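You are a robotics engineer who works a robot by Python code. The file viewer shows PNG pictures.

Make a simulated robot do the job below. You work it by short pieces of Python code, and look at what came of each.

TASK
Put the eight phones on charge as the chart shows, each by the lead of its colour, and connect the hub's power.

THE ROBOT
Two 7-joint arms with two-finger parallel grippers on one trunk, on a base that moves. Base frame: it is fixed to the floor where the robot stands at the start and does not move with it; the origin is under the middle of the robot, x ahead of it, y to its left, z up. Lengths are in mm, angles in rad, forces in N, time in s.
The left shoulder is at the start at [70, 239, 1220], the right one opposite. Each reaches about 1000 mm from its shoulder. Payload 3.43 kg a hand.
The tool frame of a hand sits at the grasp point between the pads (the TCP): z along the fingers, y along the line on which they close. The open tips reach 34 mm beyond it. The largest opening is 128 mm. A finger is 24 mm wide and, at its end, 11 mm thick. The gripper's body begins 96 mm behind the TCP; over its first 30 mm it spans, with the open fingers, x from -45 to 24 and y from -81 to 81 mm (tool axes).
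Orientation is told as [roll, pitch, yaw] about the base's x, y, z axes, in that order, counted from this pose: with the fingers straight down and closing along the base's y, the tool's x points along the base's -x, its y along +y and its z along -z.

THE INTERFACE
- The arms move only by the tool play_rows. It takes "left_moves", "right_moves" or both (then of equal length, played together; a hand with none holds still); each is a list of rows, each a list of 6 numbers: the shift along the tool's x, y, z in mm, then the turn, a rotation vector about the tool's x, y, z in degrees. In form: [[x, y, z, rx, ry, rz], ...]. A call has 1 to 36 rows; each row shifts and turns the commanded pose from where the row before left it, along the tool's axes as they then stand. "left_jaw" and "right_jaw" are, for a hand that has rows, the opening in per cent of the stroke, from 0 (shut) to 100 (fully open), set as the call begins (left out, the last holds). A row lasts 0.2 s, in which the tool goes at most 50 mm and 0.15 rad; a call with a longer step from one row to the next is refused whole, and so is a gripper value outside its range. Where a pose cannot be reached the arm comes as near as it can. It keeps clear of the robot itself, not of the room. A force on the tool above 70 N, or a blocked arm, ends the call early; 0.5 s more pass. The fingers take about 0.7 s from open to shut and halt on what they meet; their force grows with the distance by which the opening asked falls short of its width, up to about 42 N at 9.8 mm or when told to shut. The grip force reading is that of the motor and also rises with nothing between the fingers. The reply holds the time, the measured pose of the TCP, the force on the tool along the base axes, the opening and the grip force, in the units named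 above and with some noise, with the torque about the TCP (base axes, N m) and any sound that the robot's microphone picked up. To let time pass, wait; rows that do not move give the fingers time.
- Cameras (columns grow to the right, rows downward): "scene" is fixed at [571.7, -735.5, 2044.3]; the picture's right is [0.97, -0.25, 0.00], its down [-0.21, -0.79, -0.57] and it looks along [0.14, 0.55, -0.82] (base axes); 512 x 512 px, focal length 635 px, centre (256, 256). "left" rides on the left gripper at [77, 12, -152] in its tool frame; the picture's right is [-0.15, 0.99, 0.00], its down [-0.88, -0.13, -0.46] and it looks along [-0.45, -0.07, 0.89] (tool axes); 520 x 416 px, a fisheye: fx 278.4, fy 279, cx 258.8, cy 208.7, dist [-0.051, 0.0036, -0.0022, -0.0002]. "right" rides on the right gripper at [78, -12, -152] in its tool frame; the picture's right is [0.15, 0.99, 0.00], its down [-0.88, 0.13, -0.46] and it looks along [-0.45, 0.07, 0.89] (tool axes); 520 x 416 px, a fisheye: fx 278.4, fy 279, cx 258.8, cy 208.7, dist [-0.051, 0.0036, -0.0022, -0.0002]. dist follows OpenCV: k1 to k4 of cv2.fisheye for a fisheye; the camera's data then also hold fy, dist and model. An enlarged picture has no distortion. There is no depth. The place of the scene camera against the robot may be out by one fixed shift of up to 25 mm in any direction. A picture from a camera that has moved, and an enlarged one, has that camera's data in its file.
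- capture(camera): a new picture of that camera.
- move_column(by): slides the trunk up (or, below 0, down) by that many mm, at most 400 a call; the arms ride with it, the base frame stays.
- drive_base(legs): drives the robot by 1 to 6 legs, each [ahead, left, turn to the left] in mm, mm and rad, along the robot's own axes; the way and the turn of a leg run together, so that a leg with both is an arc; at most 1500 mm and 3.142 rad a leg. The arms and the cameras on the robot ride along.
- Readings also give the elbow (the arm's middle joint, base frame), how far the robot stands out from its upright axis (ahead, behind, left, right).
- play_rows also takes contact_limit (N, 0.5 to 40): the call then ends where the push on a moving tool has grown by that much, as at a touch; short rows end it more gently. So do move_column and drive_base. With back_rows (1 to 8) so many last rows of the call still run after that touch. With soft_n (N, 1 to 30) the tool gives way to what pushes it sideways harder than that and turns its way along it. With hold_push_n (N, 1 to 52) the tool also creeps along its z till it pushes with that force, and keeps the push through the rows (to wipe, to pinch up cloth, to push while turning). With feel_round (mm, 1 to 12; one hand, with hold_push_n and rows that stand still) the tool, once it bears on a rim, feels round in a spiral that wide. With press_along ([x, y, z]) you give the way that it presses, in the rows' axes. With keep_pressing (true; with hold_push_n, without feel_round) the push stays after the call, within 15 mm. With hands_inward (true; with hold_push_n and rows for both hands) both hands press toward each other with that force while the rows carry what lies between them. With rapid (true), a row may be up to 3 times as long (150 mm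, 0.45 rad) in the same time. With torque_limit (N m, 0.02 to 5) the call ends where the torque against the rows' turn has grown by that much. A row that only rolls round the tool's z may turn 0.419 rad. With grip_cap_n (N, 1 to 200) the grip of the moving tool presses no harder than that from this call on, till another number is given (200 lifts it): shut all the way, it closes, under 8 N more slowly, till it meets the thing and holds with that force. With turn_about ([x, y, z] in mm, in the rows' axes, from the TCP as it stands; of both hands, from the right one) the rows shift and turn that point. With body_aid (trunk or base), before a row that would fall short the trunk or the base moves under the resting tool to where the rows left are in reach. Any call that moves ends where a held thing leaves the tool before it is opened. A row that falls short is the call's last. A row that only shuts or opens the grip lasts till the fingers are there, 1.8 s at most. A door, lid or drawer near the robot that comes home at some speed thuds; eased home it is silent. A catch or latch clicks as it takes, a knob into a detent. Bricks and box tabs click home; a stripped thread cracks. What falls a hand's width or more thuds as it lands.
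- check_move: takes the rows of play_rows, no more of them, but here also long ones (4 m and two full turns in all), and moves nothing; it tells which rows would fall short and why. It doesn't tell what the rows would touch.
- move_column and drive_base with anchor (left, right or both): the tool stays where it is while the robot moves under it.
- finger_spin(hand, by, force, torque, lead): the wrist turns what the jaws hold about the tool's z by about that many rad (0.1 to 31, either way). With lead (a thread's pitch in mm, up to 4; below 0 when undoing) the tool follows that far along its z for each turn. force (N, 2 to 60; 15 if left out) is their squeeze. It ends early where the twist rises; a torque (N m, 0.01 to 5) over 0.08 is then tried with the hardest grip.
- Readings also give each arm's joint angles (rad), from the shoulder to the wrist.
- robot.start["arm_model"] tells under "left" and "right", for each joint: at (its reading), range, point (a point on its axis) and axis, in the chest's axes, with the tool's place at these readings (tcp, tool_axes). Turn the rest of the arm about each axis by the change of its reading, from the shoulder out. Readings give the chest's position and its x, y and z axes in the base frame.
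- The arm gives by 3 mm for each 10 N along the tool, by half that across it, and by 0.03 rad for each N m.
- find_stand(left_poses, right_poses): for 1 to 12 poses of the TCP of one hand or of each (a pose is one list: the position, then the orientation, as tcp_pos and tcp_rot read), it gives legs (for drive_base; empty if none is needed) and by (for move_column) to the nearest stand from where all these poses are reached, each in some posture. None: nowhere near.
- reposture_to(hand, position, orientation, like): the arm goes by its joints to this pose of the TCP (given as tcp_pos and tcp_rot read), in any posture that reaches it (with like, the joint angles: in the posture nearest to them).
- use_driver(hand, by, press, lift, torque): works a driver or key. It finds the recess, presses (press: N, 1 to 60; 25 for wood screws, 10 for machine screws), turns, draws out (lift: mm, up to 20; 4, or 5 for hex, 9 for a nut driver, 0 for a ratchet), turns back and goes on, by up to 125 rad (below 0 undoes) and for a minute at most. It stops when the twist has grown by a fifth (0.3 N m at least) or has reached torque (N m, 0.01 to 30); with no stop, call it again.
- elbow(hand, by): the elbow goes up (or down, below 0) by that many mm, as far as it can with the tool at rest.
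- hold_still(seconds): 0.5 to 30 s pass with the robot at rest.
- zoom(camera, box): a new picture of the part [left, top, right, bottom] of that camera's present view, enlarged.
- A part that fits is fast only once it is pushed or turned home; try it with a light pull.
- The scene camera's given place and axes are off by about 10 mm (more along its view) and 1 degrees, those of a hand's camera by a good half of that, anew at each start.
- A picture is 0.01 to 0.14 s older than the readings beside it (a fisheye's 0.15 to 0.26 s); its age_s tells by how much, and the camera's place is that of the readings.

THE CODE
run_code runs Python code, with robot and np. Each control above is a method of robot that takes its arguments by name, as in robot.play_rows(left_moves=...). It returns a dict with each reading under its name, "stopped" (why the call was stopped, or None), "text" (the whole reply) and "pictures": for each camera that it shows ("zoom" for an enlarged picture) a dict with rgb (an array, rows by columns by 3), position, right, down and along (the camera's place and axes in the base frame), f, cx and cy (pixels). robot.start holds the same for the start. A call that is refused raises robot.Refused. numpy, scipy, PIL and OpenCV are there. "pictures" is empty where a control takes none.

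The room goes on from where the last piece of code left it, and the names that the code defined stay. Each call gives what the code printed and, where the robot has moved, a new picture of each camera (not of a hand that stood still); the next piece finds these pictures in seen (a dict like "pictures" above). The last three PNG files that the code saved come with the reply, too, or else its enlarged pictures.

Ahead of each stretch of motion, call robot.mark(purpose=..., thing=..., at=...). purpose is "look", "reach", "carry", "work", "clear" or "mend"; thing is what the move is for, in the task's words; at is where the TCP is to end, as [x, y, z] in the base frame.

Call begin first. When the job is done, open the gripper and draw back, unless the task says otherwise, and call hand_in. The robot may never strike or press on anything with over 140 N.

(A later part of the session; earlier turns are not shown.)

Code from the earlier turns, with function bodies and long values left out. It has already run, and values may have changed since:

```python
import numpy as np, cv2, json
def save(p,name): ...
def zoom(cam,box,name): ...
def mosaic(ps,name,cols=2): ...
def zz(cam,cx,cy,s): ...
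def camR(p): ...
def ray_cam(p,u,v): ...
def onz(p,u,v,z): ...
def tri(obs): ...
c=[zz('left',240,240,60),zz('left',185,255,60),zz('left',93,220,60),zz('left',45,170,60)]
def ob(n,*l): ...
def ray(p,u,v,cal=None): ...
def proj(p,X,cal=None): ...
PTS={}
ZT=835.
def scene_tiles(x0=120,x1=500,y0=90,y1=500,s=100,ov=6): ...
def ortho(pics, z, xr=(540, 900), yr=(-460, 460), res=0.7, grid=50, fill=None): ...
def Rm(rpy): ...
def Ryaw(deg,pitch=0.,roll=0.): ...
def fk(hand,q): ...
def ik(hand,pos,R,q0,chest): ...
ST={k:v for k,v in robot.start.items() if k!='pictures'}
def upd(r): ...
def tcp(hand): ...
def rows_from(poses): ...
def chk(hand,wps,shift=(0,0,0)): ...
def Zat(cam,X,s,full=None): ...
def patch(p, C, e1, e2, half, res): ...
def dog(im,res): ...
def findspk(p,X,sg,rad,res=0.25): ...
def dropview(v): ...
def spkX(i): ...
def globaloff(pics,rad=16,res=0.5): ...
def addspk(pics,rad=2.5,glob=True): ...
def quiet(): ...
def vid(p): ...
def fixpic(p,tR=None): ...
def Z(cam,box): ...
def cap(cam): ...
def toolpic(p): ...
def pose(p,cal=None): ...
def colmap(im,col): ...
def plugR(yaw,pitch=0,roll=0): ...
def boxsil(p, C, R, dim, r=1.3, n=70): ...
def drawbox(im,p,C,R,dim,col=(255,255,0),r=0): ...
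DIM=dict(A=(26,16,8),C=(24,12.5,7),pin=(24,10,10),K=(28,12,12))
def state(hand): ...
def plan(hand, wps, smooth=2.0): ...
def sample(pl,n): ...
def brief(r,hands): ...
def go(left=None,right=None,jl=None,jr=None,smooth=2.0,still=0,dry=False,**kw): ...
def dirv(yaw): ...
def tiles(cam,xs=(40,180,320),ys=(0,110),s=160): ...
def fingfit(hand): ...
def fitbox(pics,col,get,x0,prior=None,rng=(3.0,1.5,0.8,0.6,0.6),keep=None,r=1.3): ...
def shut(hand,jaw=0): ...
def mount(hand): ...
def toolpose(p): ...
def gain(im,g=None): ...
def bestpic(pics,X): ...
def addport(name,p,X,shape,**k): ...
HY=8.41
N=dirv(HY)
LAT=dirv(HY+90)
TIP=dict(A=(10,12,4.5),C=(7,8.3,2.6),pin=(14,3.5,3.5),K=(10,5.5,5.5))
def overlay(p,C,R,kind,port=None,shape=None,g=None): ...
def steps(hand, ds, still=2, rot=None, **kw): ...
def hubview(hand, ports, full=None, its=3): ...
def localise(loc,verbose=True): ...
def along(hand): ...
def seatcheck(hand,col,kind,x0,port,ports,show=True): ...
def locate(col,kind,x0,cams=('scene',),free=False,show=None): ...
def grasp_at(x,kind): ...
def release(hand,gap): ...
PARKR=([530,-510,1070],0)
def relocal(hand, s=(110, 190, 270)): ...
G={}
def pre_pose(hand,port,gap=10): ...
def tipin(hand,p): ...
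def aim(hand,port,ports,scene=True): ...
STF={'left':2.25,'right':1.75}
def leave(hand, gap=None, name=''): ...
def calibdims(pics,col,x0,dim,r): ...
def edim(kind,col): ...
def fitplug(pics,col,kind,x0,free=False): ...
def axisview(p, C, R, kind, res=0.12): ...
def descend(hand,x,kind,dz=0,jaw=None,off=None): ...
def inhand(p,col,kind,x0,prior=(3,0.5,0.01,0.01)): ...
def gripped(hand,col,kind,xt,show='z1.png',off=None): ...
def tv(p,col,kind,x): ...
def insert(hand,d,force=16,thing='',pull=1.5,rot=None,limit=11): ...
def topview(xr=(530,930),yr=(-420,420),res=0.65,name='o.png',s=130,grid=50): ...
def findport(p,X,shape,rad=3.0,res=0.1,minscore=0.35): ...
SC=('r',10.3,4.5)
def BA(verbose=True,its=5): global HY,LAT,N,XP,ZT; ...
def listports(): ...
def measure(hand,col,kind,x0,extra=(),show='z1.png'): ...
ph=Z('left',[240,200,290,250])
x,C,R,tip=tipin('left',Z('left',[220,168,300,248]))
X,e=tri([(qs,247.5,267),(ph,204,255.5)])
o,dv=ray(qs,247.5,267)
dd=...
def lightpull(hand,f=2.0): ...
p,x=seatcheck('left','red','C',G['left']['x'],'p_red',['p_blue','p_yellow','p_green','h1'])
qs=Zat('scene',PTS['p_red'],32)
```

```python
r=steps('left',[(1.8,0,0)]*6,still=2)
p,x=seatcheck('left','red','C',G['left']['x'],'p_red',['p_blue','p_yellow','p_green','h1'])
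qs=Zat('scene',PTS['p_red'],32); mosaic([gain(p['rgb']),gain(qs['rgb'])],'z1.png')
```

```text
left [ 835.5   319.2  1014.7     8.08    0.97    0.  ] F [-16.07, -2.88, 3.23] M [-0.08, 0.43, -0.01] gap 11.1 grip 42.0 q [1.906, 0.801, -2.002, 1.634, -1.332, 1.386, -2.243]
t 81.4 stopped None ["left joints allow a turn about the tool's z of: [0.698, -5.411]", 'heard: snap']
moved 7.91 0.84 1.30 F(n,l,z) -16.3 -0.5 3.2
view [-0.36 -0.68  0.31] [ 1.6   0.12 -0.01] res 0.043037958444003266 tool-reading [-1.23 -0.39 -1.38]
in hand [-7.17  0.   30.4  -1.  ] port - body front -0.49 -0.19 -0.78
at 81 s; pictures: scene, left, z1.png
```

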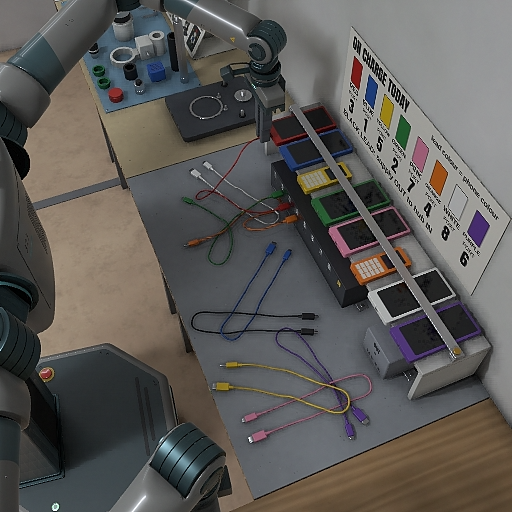

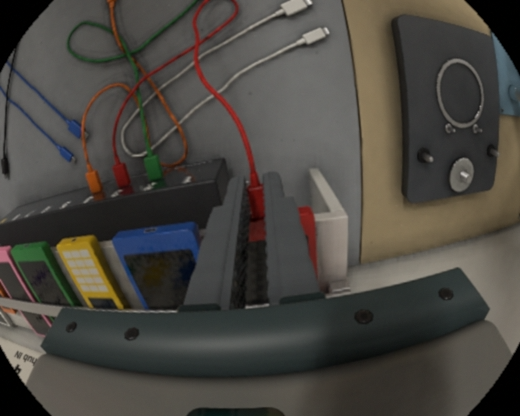

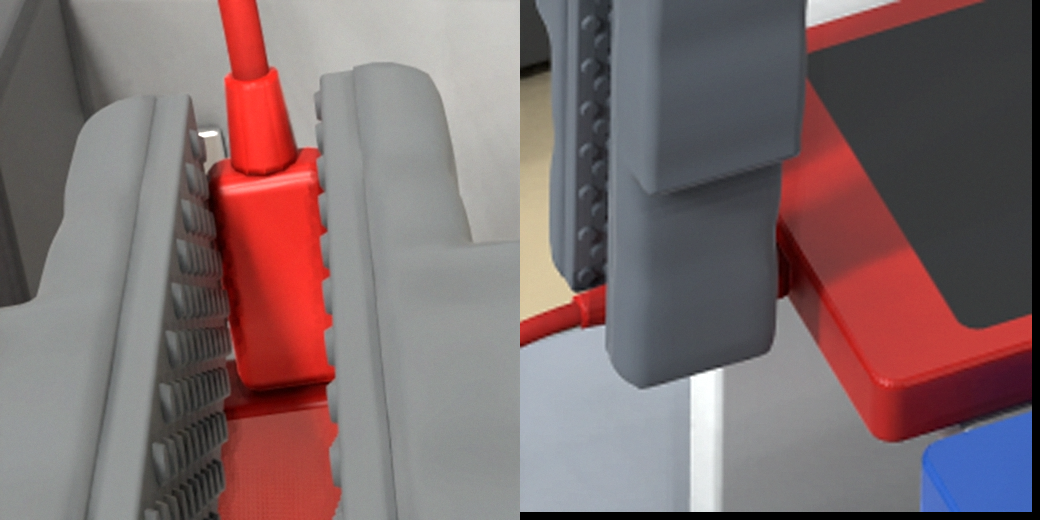

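```python
r=lightpull('left',2.0)
p,x=seatcheck('left','red','C',G['left']['x'],'p_red',['p_blue','p_yellow','p_green','h1'])
xk=locate('black','K',[820,-115,-15]); PS=Zat('scene',[xk[0],xk[1],855],50)
w=leave('left',name='red lead, phone plug'); g=grasp_at(xk,'K')
robot.mark(purpose='reach',thing='black lead, first plug',at=g.round().tolist())
r=go(left=w+[([720,370,1090],35)],right=[(g+[-25,-20,110],xk[2]),(g+[0,0,45],xk[2])],jr=24,still=3)
xk=measure('right','black','K',xk,[PS,c[2]])
```

```text
left [ 832.    319.   1012.9     8.31   -0.34    0.06] F [2.02, 0.5, 1.15] M [0.02, -0.15, -0.01] gap 11.1 grip 41.9 q [1.923, 0.815, -2.019, 1.676, -1.354, 1.356, -2.213]
t 82.7 stopped None ["left joints allow a turn about the tool's z of: [0.698, -5.236]"]
moved -3.49 0.32 -1.80 F(n,l,z) 2.1 0.2 1.1
view [-0.24  0.59  0.27] [-1.09  0.54  0.48] res 0.03965670655529152 tool-reading [ 1.19 -0.41 -0.21]
in hand [-7.13  0.   30.4  -1.  ] port - body front -0.17 -0.14 -0.67
black K [ 823.39 -116.02  -15.82  856.7    -0.18   -0.01] z-rest 0.20 err 0.05
gap 24.1
left [ 720.6   369.9  1090.7    34.78   -0.23   -0.23] F [-0.08, -0.06, 0.07] M [0.01, 0.0, 0.0] gap 24.1 grip 0.0 q [2.169, 1.073, -2.026, 1.995, -1.295, 1.527, -1.682]
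right [ 821.1  -115.2   931.3   -15.76    0.     -0.06] F [0.24, -0.24, -0.15] M [0.01, 0.02, 0.02] gap 23.6 grip 0.0 q [1.548, 0.496, -1.656, 1.684, -1.606, 1.478, -1.677]
t 87.9 stopped None ["left joints allow a turn about the tool's z of: [1.222, -4.712]", "right joints allow a turn about the tool's z of: [4.712, -1.222]"]
specks 13 view [ 0.18  0.22 -0.22] [ 1.58  0.3  -1.95] res 0.10915516145436754 tool-reading [0.25 0.06 0.66]
[ 823.34 -115.96  -15.3   855.64    0.6     8.93] z-rest -1.06 err 0.14
at 88 s; pictures: scene, right, left, z1.png
```

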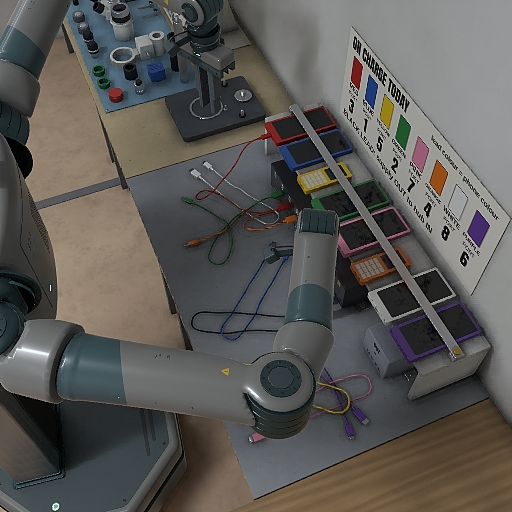

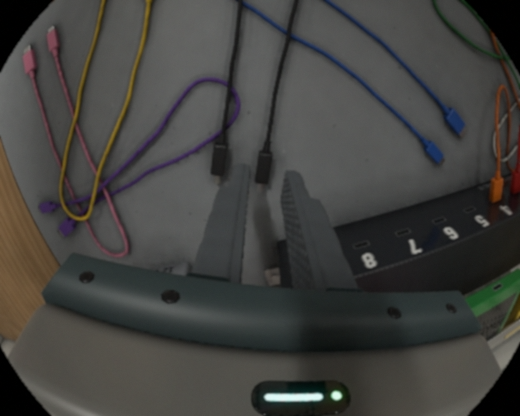

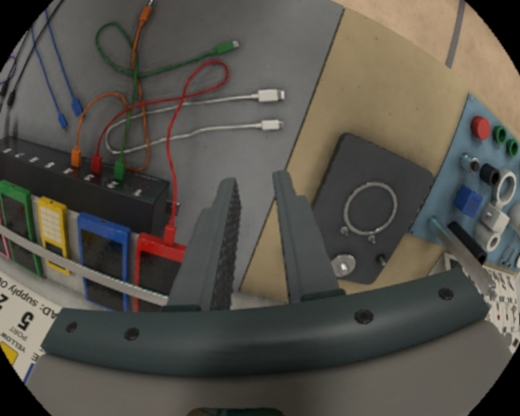

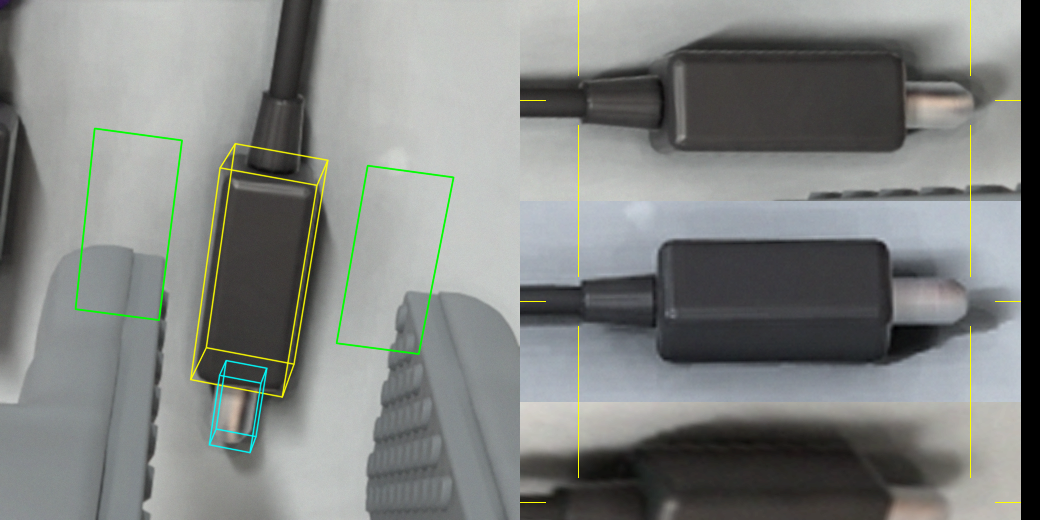

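```python
DIM['K']=(27.6,11,11); TIP['K']=(9.5,5.5,5.5)
xk=measure('right','black','K',xk,[PS],show=None)
xk[3]=ZT+5.5+0.2+0.3
r=descend('right',xk,'K')
x=gripped('right','black','K',xk)
```

```text
specks 12 view [ 0.24  0.15 -0.27] [ 1.27  0.07 -1.92] res 0.09979865543284205 tool-reading [0.22 0.09 0.69]
[ 823.33 -116.4   -15.5   856.33    1.25   -1.7 ] z-rest 0.13 err 0.10
right [ 821.1  -116.9   885.1   -15.76    0.     -0.06] F [0.4, 0.4, 0.1] M [0.03, -0.02, 0.02] gap 23.6 grip 0.0 q [1.484, 0.492, -1.684, 1.667, -1.669, 1.424, -1.682]
t 89.5 stopped None ["right joints allow a turn about the tool's z of: [4.712, -1.222]"]
right [ 820.9  -116.7   885.1   -15.76    0.     -0.17] F [-0.21, 0.14, 0.06] M [-0.01, -0.02, 0.03] gap 10.6 grip 42.2 q [1.484, 0.49, -1.684, 1.665, -1.667, 1.426, -1.681]
t 90.4 stopped None ["right joints allow a turn about the tool's z of: [4.712, -1.222]"]
specks 10 view [ 0.18 -0.3  -0.46] [ 1.52  0.45 -1.67] res 0.12952579107231088 tool-reading [-0.56  0.35  0.3 ]
in hand [-2.86 -0.   29.1   1.1 ] err 0.02
at 90 s; pictures: scene, right, z1.png
```

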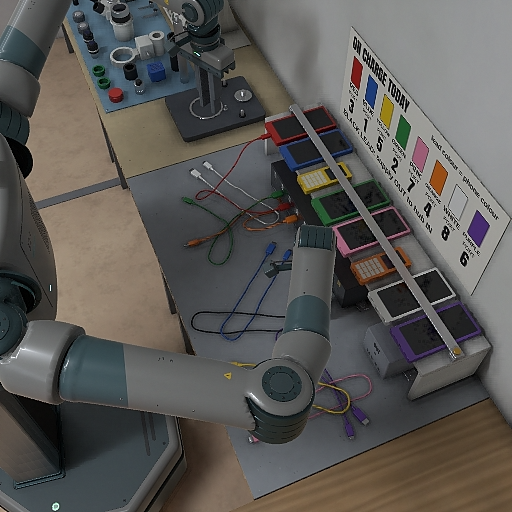

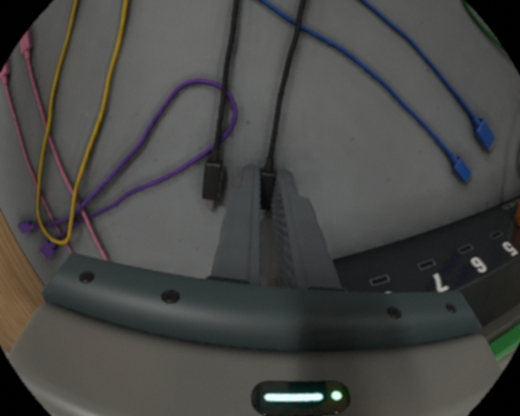

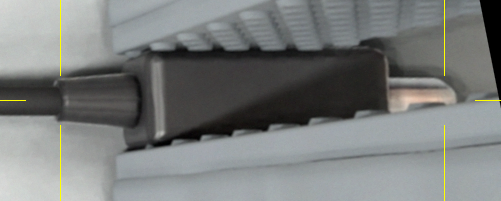

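```python
DIM['K']=(28,12,12); G['right']['x'][2:]=[28.9,0.5]
t=tcp('right')[0]
for pt in (0,-15,-30):
    print(pt); _=go(right=[(t+[-10,2,50],-15,25),([700,-85,1130],-5,40,pt*0.3),([680,-85,1490],0,40,pt)],dry=True)
```

```text
0
19 rows: every row is in reach
-15
19 rows: every row is in reach
-30
19 rows: every row is in reach
at 90 s; pictures: scene
```

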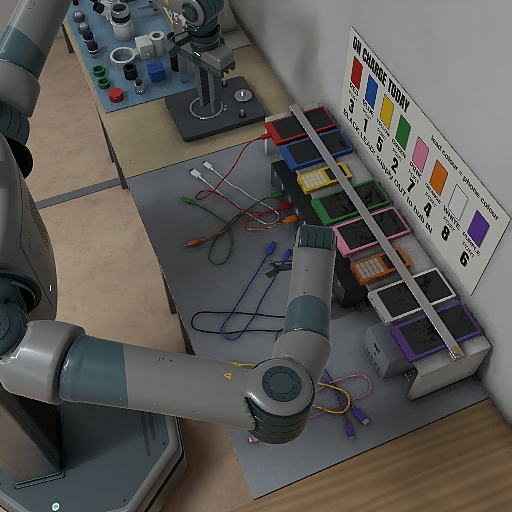

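```python
robot.mark(purpose='carry',thing='black lead, drawn out of the blue loop',at=[700,-85,1490])
r=go(right=[(t+[-10,2,50],-15,25),([715,-85,1130],-5,40,-3),([700,-85,1490],0,30,-10)],still=2)
q=Z('right',[160,0,360,200]); s=Z('scene',[170,200,370,400]); mosaic([gain(q['rgb']),gain(s['rgb'])],'z1.png')
```

```text
right [ 697.4   -86.6  1490.2     0.17  -10.14   -0.06] F [0.18, -0.39, -0.08] M [-0.02, -0.01, 0.02] gap 10.6 grip 42.0 q [2.567, 0.326, -1.7, 1.297, -0.848, 1.901, -2.101]
t 95.3 stopped None ["right joints allow a turn about the tool's z of: [5.585, -0.873]"]
at 96 s; pictures: scene, right, z1.png
```

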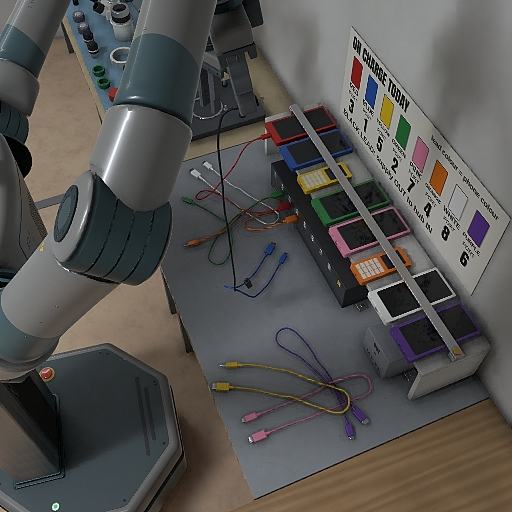

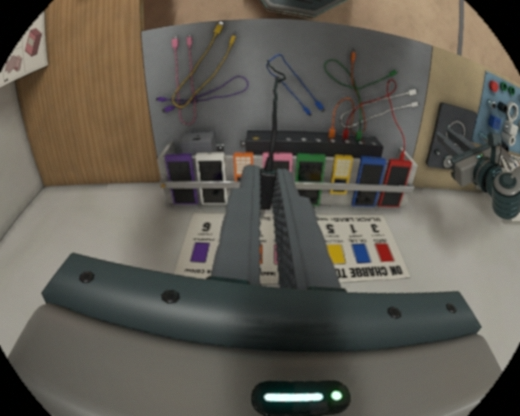

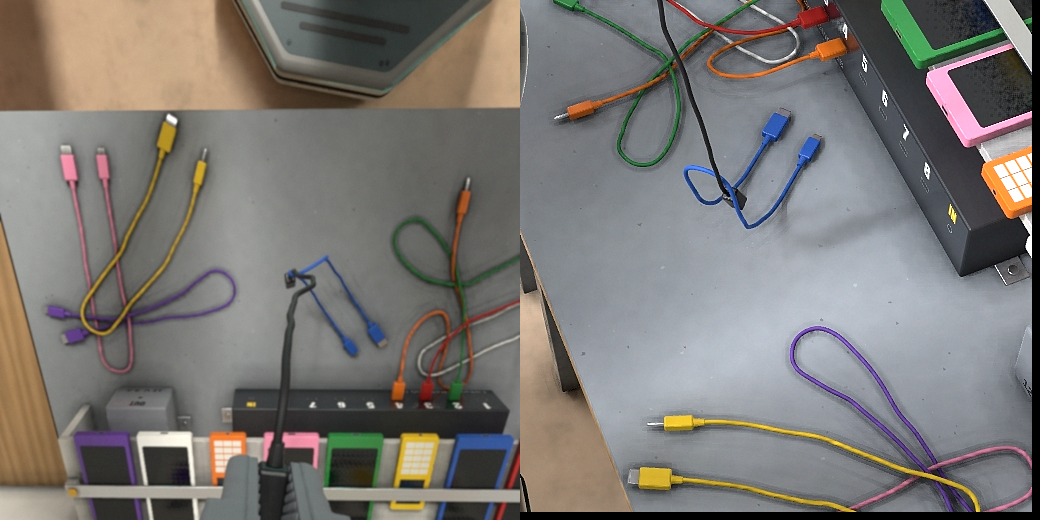

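```python
q=Z('right',[250,45,330,125]); s=Z('scene',[210,235,300,325]); mosaic([gain(q['rgb']),gain(s['rgb'])],'z1.png')
```

```text
at 99 s; pictures: z1.png
```

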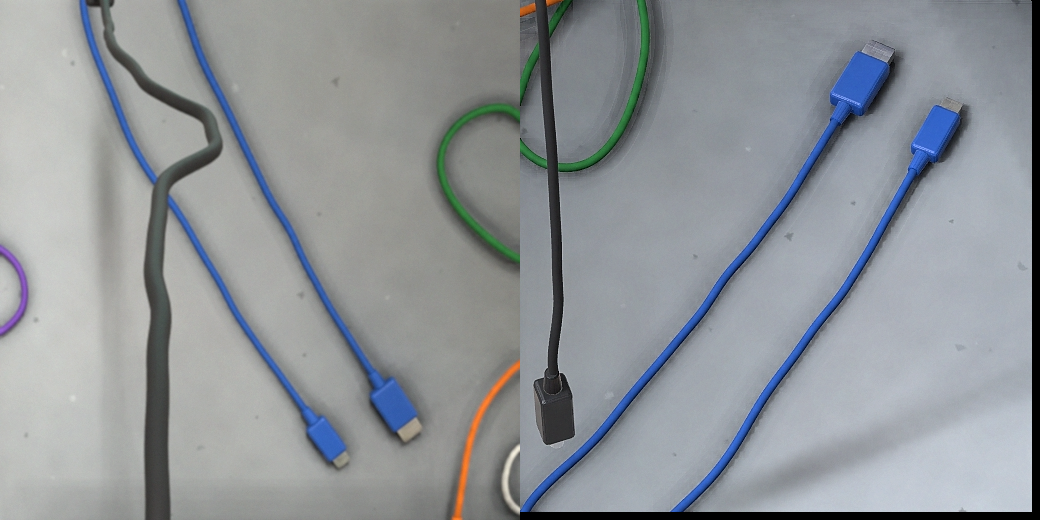

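```python
q=Z('right',[230,10,310,90]); s=Z('scene',[190,280,270,360]); mosaic([gain(q['rgb']),gain(s['rgb'])],'z1.png'); print(q['position'],tcp('right')[0])
```

```text
[ 594.59  -98.93 1626.01] [ 697.4  -86.6 1490.2]
at 102 s; pictures: z1.png
```

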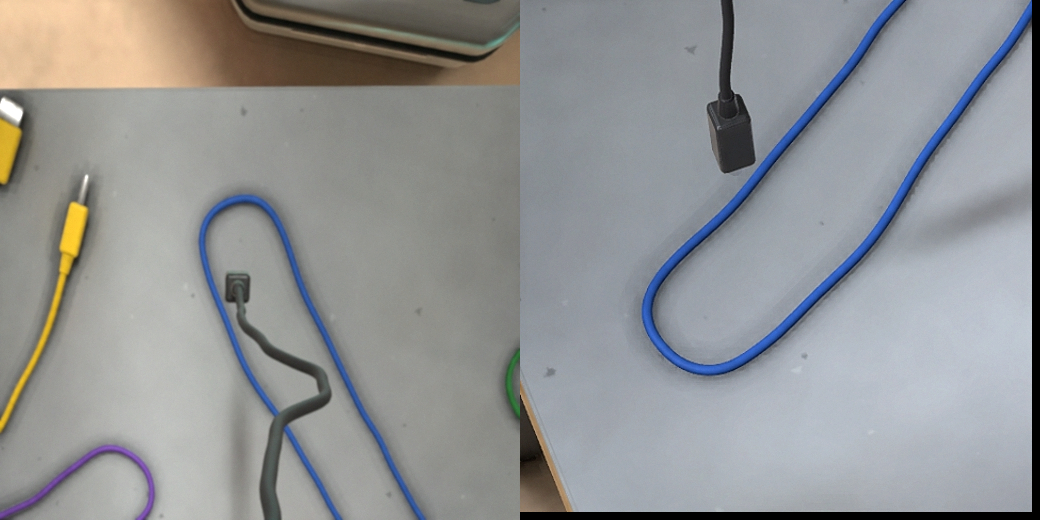

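```python
X,e=tri([(q,238,287),(s,212,135)]); print(X,e); t=tcp('right')[0]; offv=t-X
land=np.array([625,5,ZT+24.])+offv
tg=pre_pose('right','OUT'); print(land,tg)
robot.mark(purpose='carry',thing='black lead to supply OUT',at=(tg+N*19).round().tolist())
r=go(right=[(land+[0,-5,22],0,22,-10),(land+[12,-14,-25],0,18,-9),(land*0.5+tg*0.5+[-15,0,-25],4,38,-5),(tg-N*30+[0,8,45],HY,38),(tg,HY,18)],still=3)
d=aim('right','OUT',['OUT','IN','h8','h7','p_white','p_orange'])
```

```text
[642.16 -95.6  962.56] [0.4, 0.4]
[ 680.24   14.   1402.15] [ 886.58 -257.88  921.6 ]
right [ 886.6  -256.9   920.9     8.25   -0.11    0.11] F [0.25, -0.01, 0.01] M [-0.03, -0.02, 0.01] gap 10.6 grip 41.7 q [1.766, 0.602, -2.072, 1.466, -1.358, 1.203, -2.503]
t 107.8 stopped None ["right joints allow a turn about the tool's z of: [5.585, -0.524]"]
[('OUT', 0.31), ('IN', 0.89), ('h8', 0.9), ('h7', 0.85), ('p_white', 0.63), ('p_orange', 0.54)]
view [ 0.33  0.06 -0.29] [-0.23  1.34 -0.55] res 0.0277144510973244 tool-reading [0.06 0.63 0.38]
in hand [-2.37  0.   28.9   0.5 ] port-tip [10.17 -1.58  0.31] axis yaw/pitch -0.14 0.50
at 108 s; pictures: scene, right, z1.png
```

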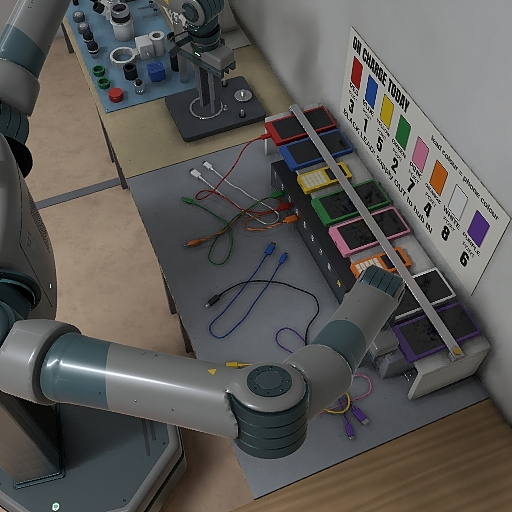

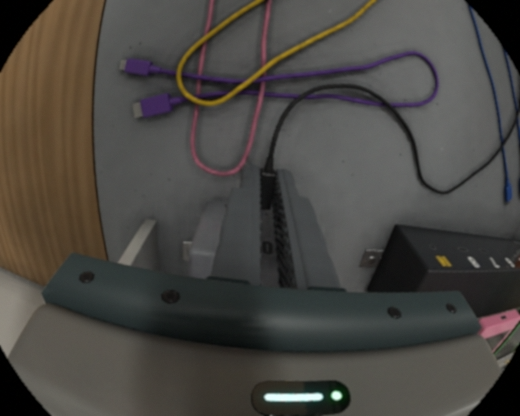

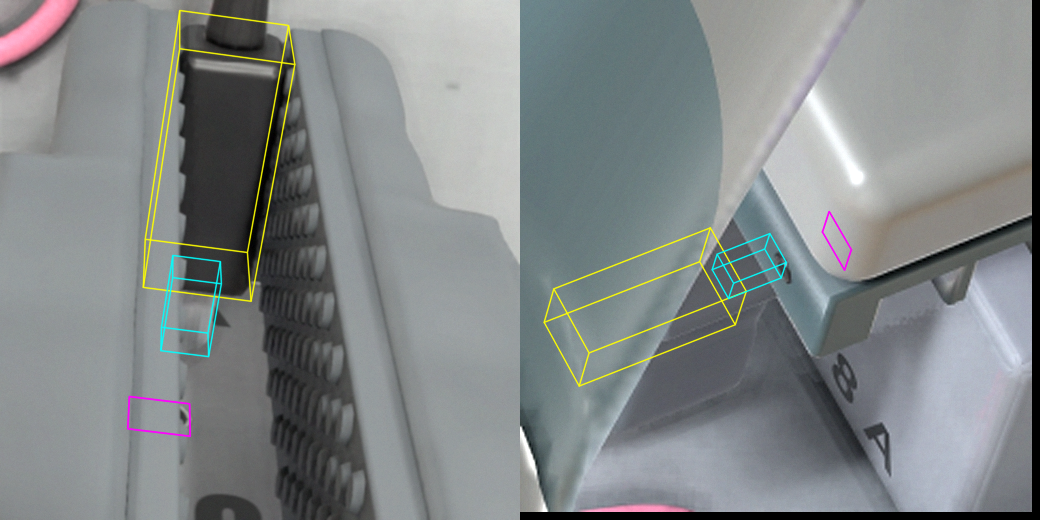

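```python
def insert(hand,d,force=15,thing='',pull=2.0,rot=None,limit=13):
    k=G[hand]['kind']; t0=tcp(hand)[0]; L=TIP[k][0]; full=d[0]+L; inn=min(L-0.5,7)
    robot.mark(purpose='work',thing=thing,at=(t0+N*full).round().tolist())
    a_=d[0]-1.5; n=int(np.ceil((inn+1.5)/2.0))
    ds=[(a_*.25,d[1]*.5,d[2]*.5),(a_*.4,d[1]*.5,d[2]*.5),(a_*.35,0,0)]+[((inn+1.5)/n,0,0)]*n
    r=steps(hand,ds,still=0,contact_limit=limit,rot=rot); tr=(tcp(hand)[0]-t0)@N; F=-np.array(r[hand+'_force'])@N
    if r['stopped'] or F>8.5 or tr<d[0]+0.8: print('STOPPED EARLY, travel %.2f of %.2f'%(tr,full)); return False
    b=L-inn+force/STF[hand]
    r=steps(hand,[(b/4,0,0)]*4,still=2); tr=(tcp(hand)[0]-t0)@N
    print('travel %.2f of %.2f'%(tr,full)); snap='snap' in r['text']
    if snap and pull is not None and -np.array(r[hand+'_mean force'])@N>10.5: r=lightpull(hand,pull)
    else: print('NO PULL DONE')
    return snap
d[2]=0.0
ok=insert('right',d,thing='black lead into supply OUT')
p,x=seatcheck('right','black','K',G['right']['x'],'OUT',['IN','h8','h7']); save(gain(p['rgb']),'z1.png')
```

```text
right [ 901.7  -256.2   919.9     8.25    0.4     0.17] F [-6.6, -1.5, 1.0] M [-0.04, 0.13, 0.02] gap 10.6 grip 41.9 q [1.747, 0.574, -2.058, 1.389, -1.337, 1.22, -2.55]
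t 109.8 stopped None ["right joints allow a turn about the tool's z of: [5.585, -0.349]"]
moved 15.04 -1.53 -1.00 F(n,l,z) -6.7 -0.5 1.0
right [ 905.7  -255.7   921.5     8.48    1.38    0.11] F [-19.18, -2.24, 2.19] M [-0.07, 0.5, 0.04] gap 10.6 grip 41.6 q [1.733, 0.55, -2.049, 1.332, -1.318, 1.244, -2.587]
t 111.0 stopped None ["right joints allow a turn about the tool's z of: [5.76, -0.349]", 'heard: snap']
moved 4.03 -0.09 1.60 F(n,l,z) -19.3 0.6 2.2
travel 19.07 of 19.67
right [ 905.5  -255.8   919.6     8.19   -0.57    0.06] F [4.77, -1.18, -0.11] M [-0.05, -0.17, -0.02] gap 10.6 grip 42.1 q [1.749, 0.576, -2.054, 1.396, -1.354, 1.211, -2.538]
t 112.3 stopped None ["right joints allow a turn about the tool's z of: [5.585, -0.349]"]
moved -0.21 -0.07 -1.90 F(n,l,z) 4.5 -1.9 -0.1
view [ 0.49  0.15 -0.11] [-0.15  0.45 -1.68] res 0.060615957583650015 tool-reading [0.2  0.91 0.63]
in hand [-3.17  0.   28.9   0.5 ] port - body front -0.39 -0.12 1.15
at 112 s; pictures: scene, right, z1.png
```

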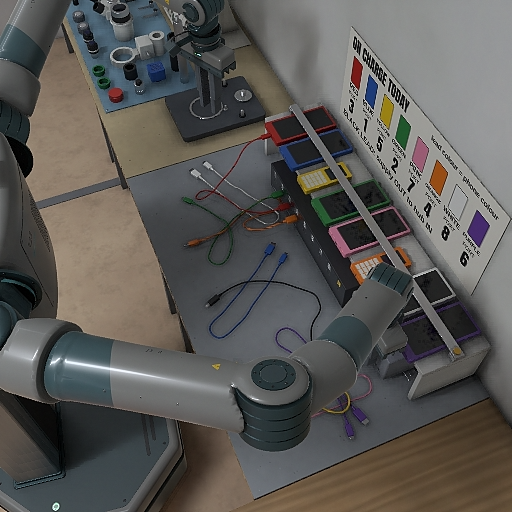

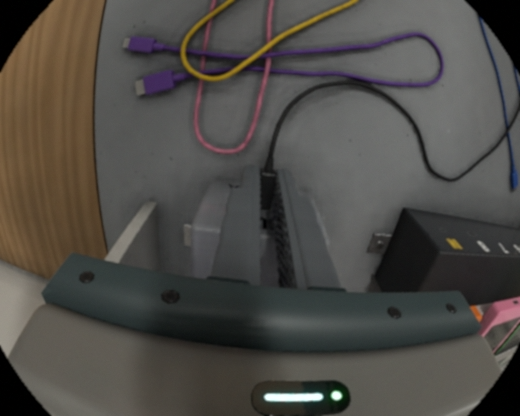

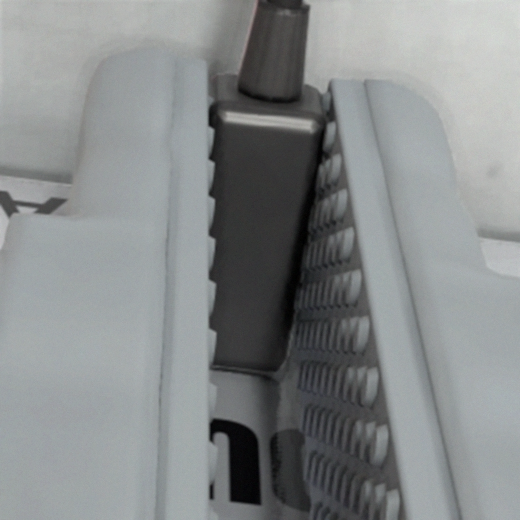

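```python
STF['right']=2.0
full=cap('scene'); X=onz(full,213.5,299,ZT+6); X2=onz(full,228,290,ZT+3); print(X,np.degrees(np.arctan2(*(X-X2)[1::-1])))
y0=np.degrees(np.arctan2(*(X-X2)[1::-1]))%360
xk=locate('black','K',[X[0],X[1],y0+8]); xk=locate('black','K',xk,show='z2.png'); PS=Zat('scene',[xk[0],xk[1],855],50)
```

```text
[631.74 -21.41 856.5 ] -155.34626228192488
black K [631.96 -25.5  210.4  856.7    0.04   0.04] z-rest 0.20 err 0.05
black K [631.93 -25.53 210.42 856.7    0.02   0.03] z-rest 0.20 err 0.06
at 112 s; pictures: z2.png
```

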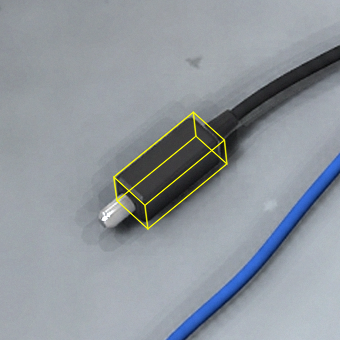

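```python
w=leave('right',name='black lead, first plug'); g=grasp_at(xk,'K')
robot.mark(purpose='reach',thing='black lead, second plug',at=g.round().tolist())
r=go(right=w+[(w[0][0]-N*80+[0,-30,70],HY),PARKR],left=[(g+[0,25,90],xk[2]-20),(g+[0,0,45],xk[2])],still=3)
xk=measure('left','black','K',xk,[PS])
```

```text
gap 24.6
left [633.9  -25.7  929.2  210.46   0.06  -0.17] F [-0.08, -0.03, -0.11] M [-0.05, 0.01, 0.02] gap 24.1 grip 0.1 q [2.026, 0.038, -2.211, 2.084, -1.4, 0.834, 2.36]
right [ 529.2  -511.1  1074.      0.23    0.69   -0.11] F [0.0, 0.18, 0.09] M [-0.02, -0.01, -0.03] gap 24.6 grip 0.1 q [2.332, 1.709, -1.934, 2.29, -1.375, 1.936, -2.51]
t 120.2 stopped None ["left joints allow a turn about the tool's z of: [5.236, -1.047]", "right joints allow a turn about the tool's z of: [5.411, -0.349]"]
specks 6 view [0.25 0.92 0.71] [ 0.03 -0.06 -0.53] res 0.08408118232681261 tool-reading [-0.53 -0.59 -0.36]
[631.99 -25.47 210.71 855.88  -2.3    6.24] z-rest -0.82 err 0.15
at 120 s; pictures: scene, right, left, z1.png
```

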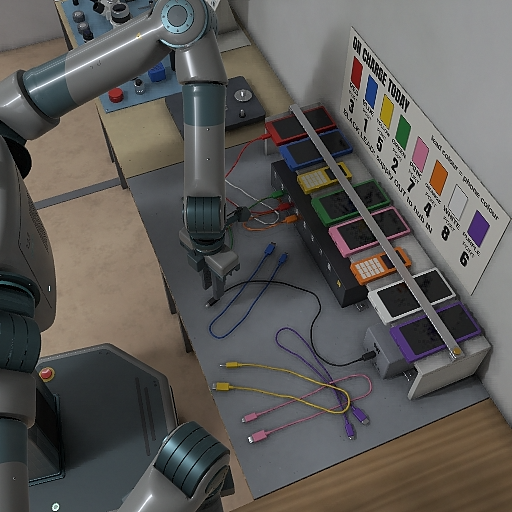

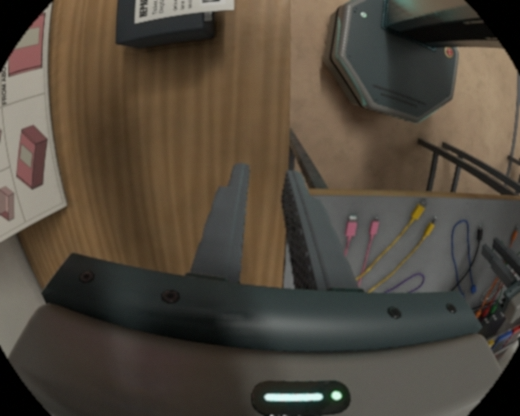

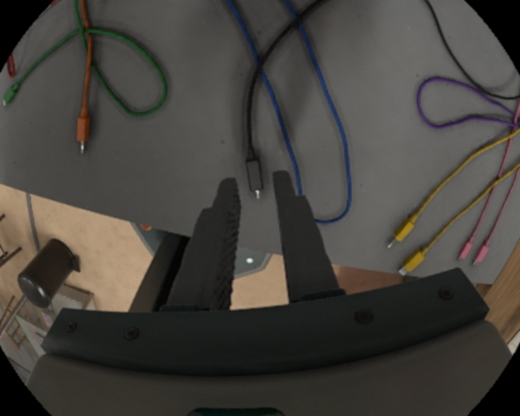

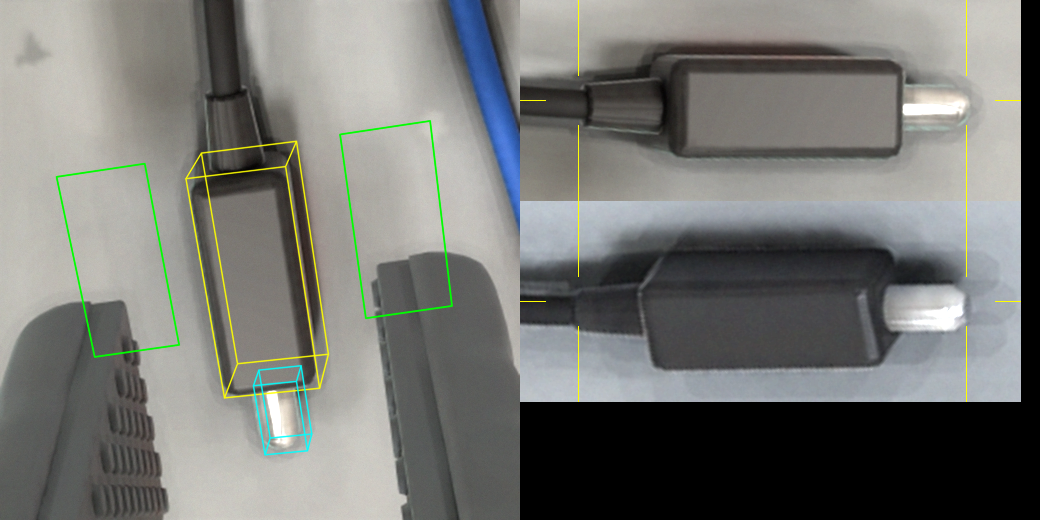

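```python
xk[3:]=[ZT+6.2,0,0]
r=descend('left',xk,'K')
x=gripped('left','black','K',xk,show='z2.png')
assert 9.5<ST['left_finger_gap']<11.5
G['left']['x'][2]-=0.3
tg=pre_pose('left','IN'); t=tcp('left')[0]
robot.mark(purpose='carry',thing='black lead to hub IN',at=(tg+N*19).round().tolist())
r=go(left=[(t+[0,0,50],204,25),([700,-70,965],100),(tg-N*45+[0,0,16],20),(tg,HY,18)],still=3)
d=aim('left','IN',['h5','h6','h7','h8','OUT'])
```

```text
left [635.6  -22.3  885.6  210.46   0.06  -0.17] F [-0.2, -0.3, -0.6] M [0.02, -0.01, 0.0] gap 24.1 grip 0.1 q [1.951, 0.009, -2.269, 2.059, -1.504, 0.798, 2.416]
t 121.8 stopped None ["left joints allow a turn about the tool's z of: [5.411, -0.698]"]
left [633.6  -22.7  887.1  211.03  -0.4    0.11] F [-0.2, -0.09, 0.09] M [0.05, 0.0, -0.03] gap 10.5 grip 42.1 q [1.951, 0.016, -2.269, 2.065, -1.508, 0.792, 2.424]
t 122.7 stopped None ["left joints allow a turn about the tool's z of: [5.411, -0.698]"]
specks 3 view [ 0.3  -0.23  1.37] [ 0.54 -0.27 -0.83] res 0.08490158957016547 tool-reading [ 0.15 -0.81 -1.85]
in hand [-2.55  0.   28.75  0.4 ] err 0.04
left [863.9  -94.9  919.     8.02  -0.4    0.06] F [0.2, -0.05, -0.01] M [0.02, -0.01, -0.01] gap 10.5 grip 42.5 q [1.641, -0.031, -1.878, 1.161, -1.386, 1.312, -1.843]
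t 129.6 stopped None ["left joints allow a turn about the tool's z of: [1.047, -5.061]"]
[('h5', 0.96), ('h6', 0.97), ('h7', 0.96), ('h8', 0.96), ('OUT', 0.39)]
view [-0.26 -0.53 -0.23] [ 1.11 -0.03 -1.39] res 0.044510204706526224 tool-reading [-0.73 -0.18 -0.21]
in hand [-3.37  0.   28.45  0.4 ] port-tip [8.53 3.66 2.17] axis yaw/pitch -0.29 0.10
at 130 s; pictures: scene, left, z2.png, z1.png
```

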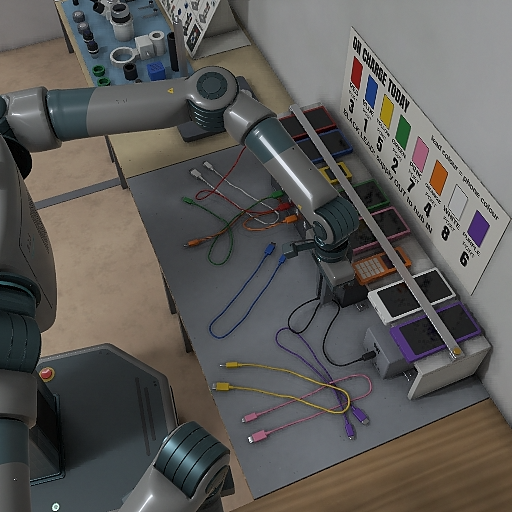

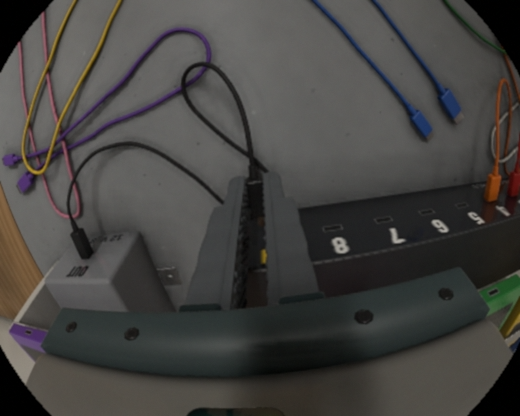

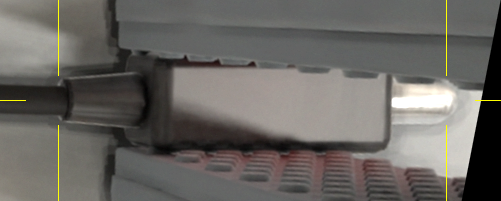

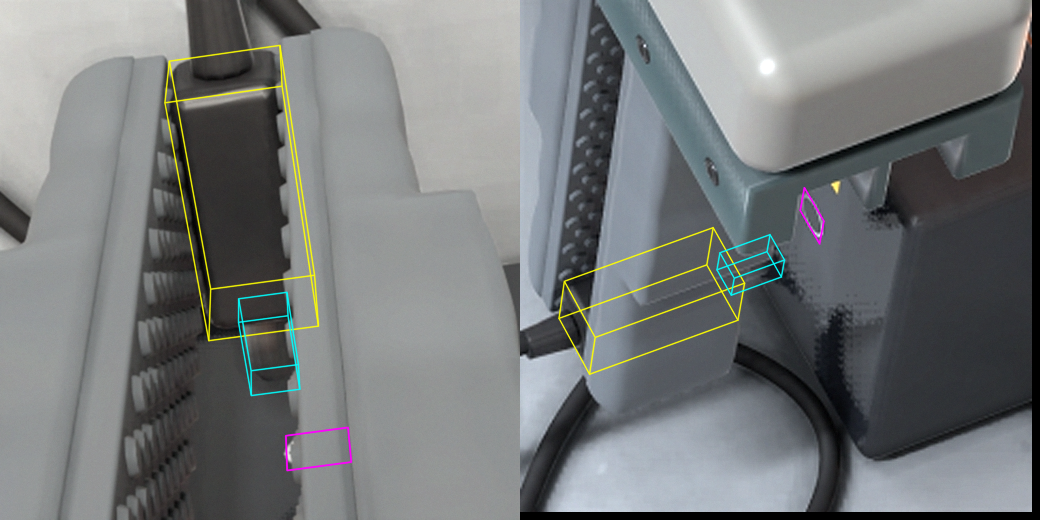

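```python
ok=insert('left',d,thing='black lead into hub IN')
p,x=seatcheck('left','black','K',G['left']['x'],'IN',['h5','h6','h7','h8']); save(gain(p['rgb'])[100:470,100:420],'z1.png')
```

```text
left [876.7  -88.6  921.6    7.85   0.11  -0.11] F [-4.5, -1.2, -1.3] M [-0.05, 0.17, -0.03] gap 10.5 grip 42.1 q [1.634, -0.035, -1.869, 1.103, -1.374, 1.328, -1.899]
t 131.8 stopped None ["left joints allow a turn about the tool's z of: [1.047, -5.061]"]
moved 13.59 4.35 2.60 F(n,l,z) -4.6 -0.5 -1.3
left [882.1  -89.2  921.5    8.08   0.63   0.11] F [-13.02, 0.03, -0.44] M [-0.02, 0.36, 0.1] gap 10.5 grip 41.2 q [1.623, -0.051, -1.866, 1.047, -1.361, 1.346, -1.937]
t 133.1 stopped None ["left joints allow a turn about the tool's z of: [1.047, -5.236]", 'heard: snap']
moved 5.25 -1.39 -0.10 F(n,l,z) -12.9 1.9 -0.4
travel 18.84 of 18.03
left [881.6  -89.1  921.1    7.96  -0.17  -0.06] F [0.61, -1.48, -2.05] M [-0.04, 0.0, 0.02] gap 10.5 grip 41.8 q [1.632, -0.037, -1.869, 1.091, -1.379, 1.328, -1.906]
t 134.4 stopped None ["left joints allow a turn about the tool's z of: [1.047, -5.061]"]
moved -0.48 0.17 -0.40 F(n,l,z) 0.4 -1.6 -2.0
view [ 0.58 -0.25  0.11] [ 0.38  0.53 -1.05] res 0.03353306693067282 tool-reading [-0.22  0.43 -0.4 ]
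in hand [-2.85 -0.   28.45  0.4 ] port - body front -0.39 0.00 0.27
at 134 s; pictures: scene, left, z1.png
```

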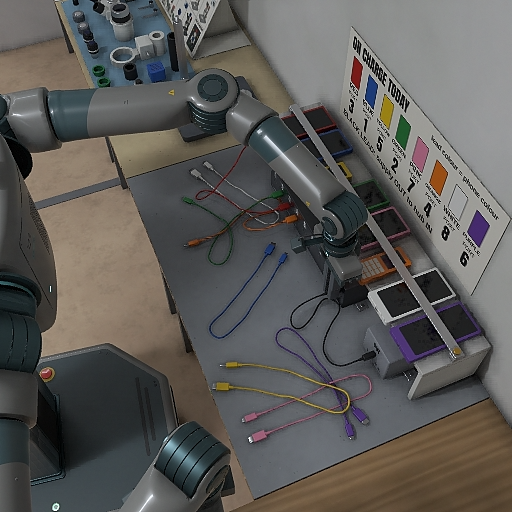

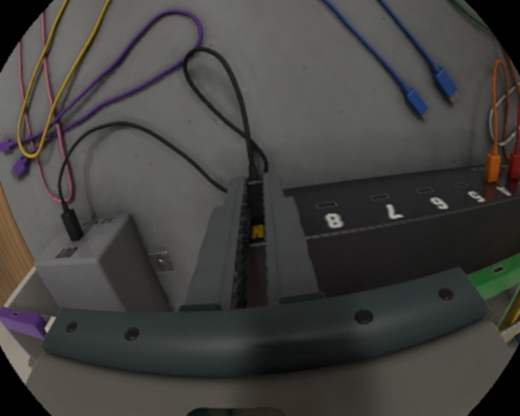

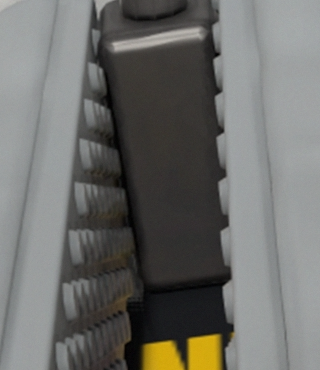

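```python
def lightpull(hand,f=2.3):
    F=np.array(ST[hand+'_mean force'])@N; b=(f-F)/STF[hand]
    r=steps(hand,[(-b/3,0,0)]*3,still=2); F=np.array(r[hand+'_mean force'])@N
    if F<1.0: r=steps(hand,[(-(2.2-F)/2.8,0,0)],still=2)
    return r
r=steps('left',[(-0.9,0,0)],still=2)
def find0(col,kind,u,v,ut,vt):
    # scene pixels of the body's middle and of a point on the lead behind it
    full=cap('scene'); X=onz(full,u,v,ZT+5); X2=onz(full,ut,vt,ZT+4); y0=np.degrees(np.arctan2(*(X-X2)[1::-1]))
    x=locate(col,kind,[X[0],X[1],y0]); return locate(col,kind,x), Zat('scene',[x[0],x[1],855],50)
xb,PS=find0('blue','A',271,248,263,261)
w=leave('left',name='black lead, second plug'); g=grasp_at(xb,'A')
robot.mark(purpose='reach',thing='blue lead, hub plug',at=g.round().tolist())
r=go(left=w+[(g+[0,-30,70],xb[2]-10),(g+[0,0,45],xb[2])],jl=28,still=3)
xb=measure('left','blue','A',xb,[PS])
```

```text
left [881.5  -87.7  921.9    8.14  -0.46  -0.11] F [3.99, -0.56, -3.08] M [-0.04, -0.01, 0.01] gap 10.5 grip 41.7 q [1.634, -0.037, -1.871, 1.096, -1.382, 1.325, -1.901]
t 135.1 stopped None ["left joints allow a turn about the tool's z of: [1.047, -5.061]"]
moved 0.11 1.40 0.80 F(n,l,z) 3.9 -1.1 -3.1
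blue A [792.19  83.75  48.23 854.7    0.    -0.1 ] z-rest 0.20 err 0.09
blue A [792.15  83.73  48.14 854.7   -0.    -0.08] z-rest 0.20 err 0.09
gap 24.0
left [786.8   79.4  931.5   48.19  -0.29   0.11] F [-0.23, 0.07, -0.11] M [0.03, -0.03, -0.03] gap 27.5 grip 0.1 q [1.765, 0.403, -1.972, 1.773, -1.457, 1.222, -0.986]
t 139.2 stopped None ["left joints allow a turn about the tool's z of: [1.92, -4.189]"]
specks 4 view [ 0.06 -0.02  0.11] [-0.2   0.5   0.01] res 0.049337722751686464 tool-reading [-0.13  0.31 -0.16]
[789.07  80.16  48.16 854.95   0.35   2.63] z-rest 0.25 err 0.10
at 139 s; pictures: scene, left, z1.png
```

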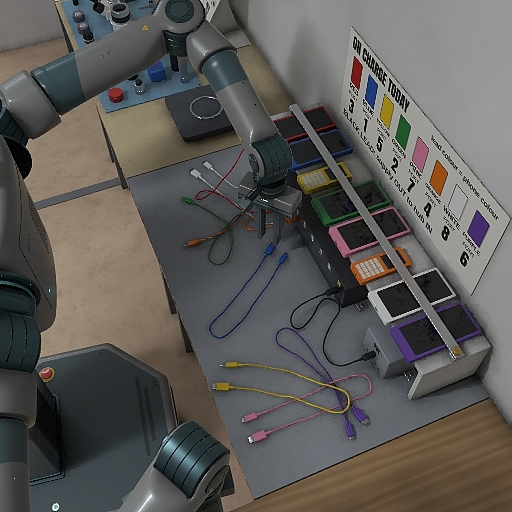

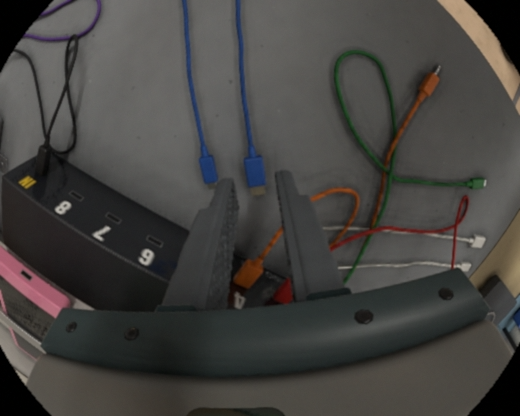

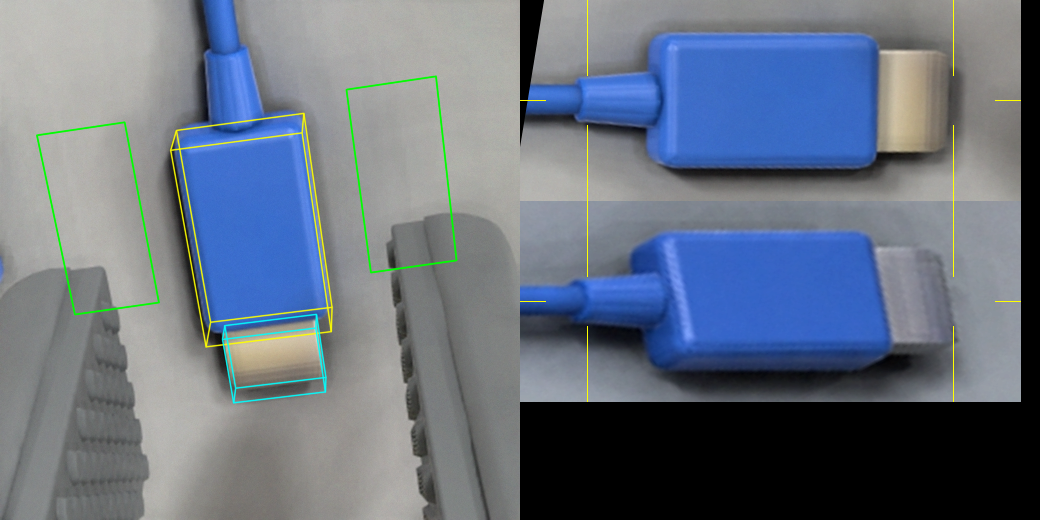

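```python
def clearance(pos,yaw):
    R=Ryaw(yaw); pts=[[x,y,z] for x in(-24,24) for y in(-81,81) for z in(-96,)]+[[-45,y,-100] for y in(-25,25)]+[[x,y,-135] for x in(50,105) for y in(-35,35)]
    W=np.array(pos)+np.array(pts)@R.T; s=(W-PTS['h4'])@N; 
    return round(float(np.min(np.maximum(15-s,W[:,2]-(ZT+141)))),1)
xb[:2]-=1.2*dirv(xb[2])[:2]; xb[3:]=[ZT+4.3,0,0]; print(clearance(grasp_at(xb,'A'),xb[2]))
r=descend('left',xb,'A')
x=gripped('left','blue','A',xb,show='z2.png')
assert 14<ST['left_finger_gap']<15.5
G['left']['x'][2]-=0.3
tg=pre_pose('left','h1'); t=tcp('left')[0]
robot.mark(purpose='carry',thing='blue lead to hub port 1',at=(tg+N*19).round().tolist())
r=go(left=[(t+[-8,0,65],46,25),(tg-N*45+[0,-15,45],14),(tg-N*14+[0,0,6],HY,25),(tg,HY,14)],still=3)
d=aim('left','h1',['h5','h6','h7','p_blue','p_yellow'])
```

```text
31.4
left [786.5   77.4  885.7   48.13   0.4    0.23] F [-0.9, 0.6, -0.3] M [-0.01, -0.04, 0.02] gap 27.5 grip 0.0 q [1.689, 0.387, -1.997, 1.744, -1.52, 1.175, -0.979]
t 140.7 stopped None ["left joints allow a turn about the tool's z of: [1.92, -4.189]"]
left [786.8   77.7  885.7   48.13   0.4    0.23] F [0.09, 0.0, -0.29] M [-0.05, -0.01, 0.0] gap 14.5 grip 42.1 q [1.689, 0.387, -1.997, 1.742, -1.518, 1.176, -0.981]
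t 141.6 stopped None ["left joints allow a turn about the tool's z of: [1.92, -4.189]"]
specks 3 view [-0.01  0.06  0.57] [-0.74  0.53  0.43] res 0.04296062220251429 tool-reading [ 0.17  0.01 -0.89]
in hand [-2.75  0.   30.2  -0.26] err 0.06
left [811.5  246.4  922.9    8.65  -0.34  -0.23] F [0.1, 0.05, -0.25] M [0.05, -0.01, 0.02] gap 14.5 grip 42.3 q [1.756, 0.723, -2.002, 1.77, -1.496, 1.236, -1.984]
t 144.7 stopped None ["left joints allow a turn about the tool's z of: [0.873, -5.061]"]
[('h5', 0.96), ('h6', 0.94), ('h7', 0.9), ('p_blue', 0.1), ('p_yellow', 0.03)]
view [0.13 0.03 0.03] [-0.05  0.19  0.23] res 0.018995728728313566 tool-reading [ 0.06  0.11 -0.34]
in hand [-2.28  0.   29.9  -0.26] port-tip [11.8  -0.16 -0.42] axis yaw/pitch 0.27 -0.61
at 145 s; pictures: scene, left, z2.png, z1.png
```

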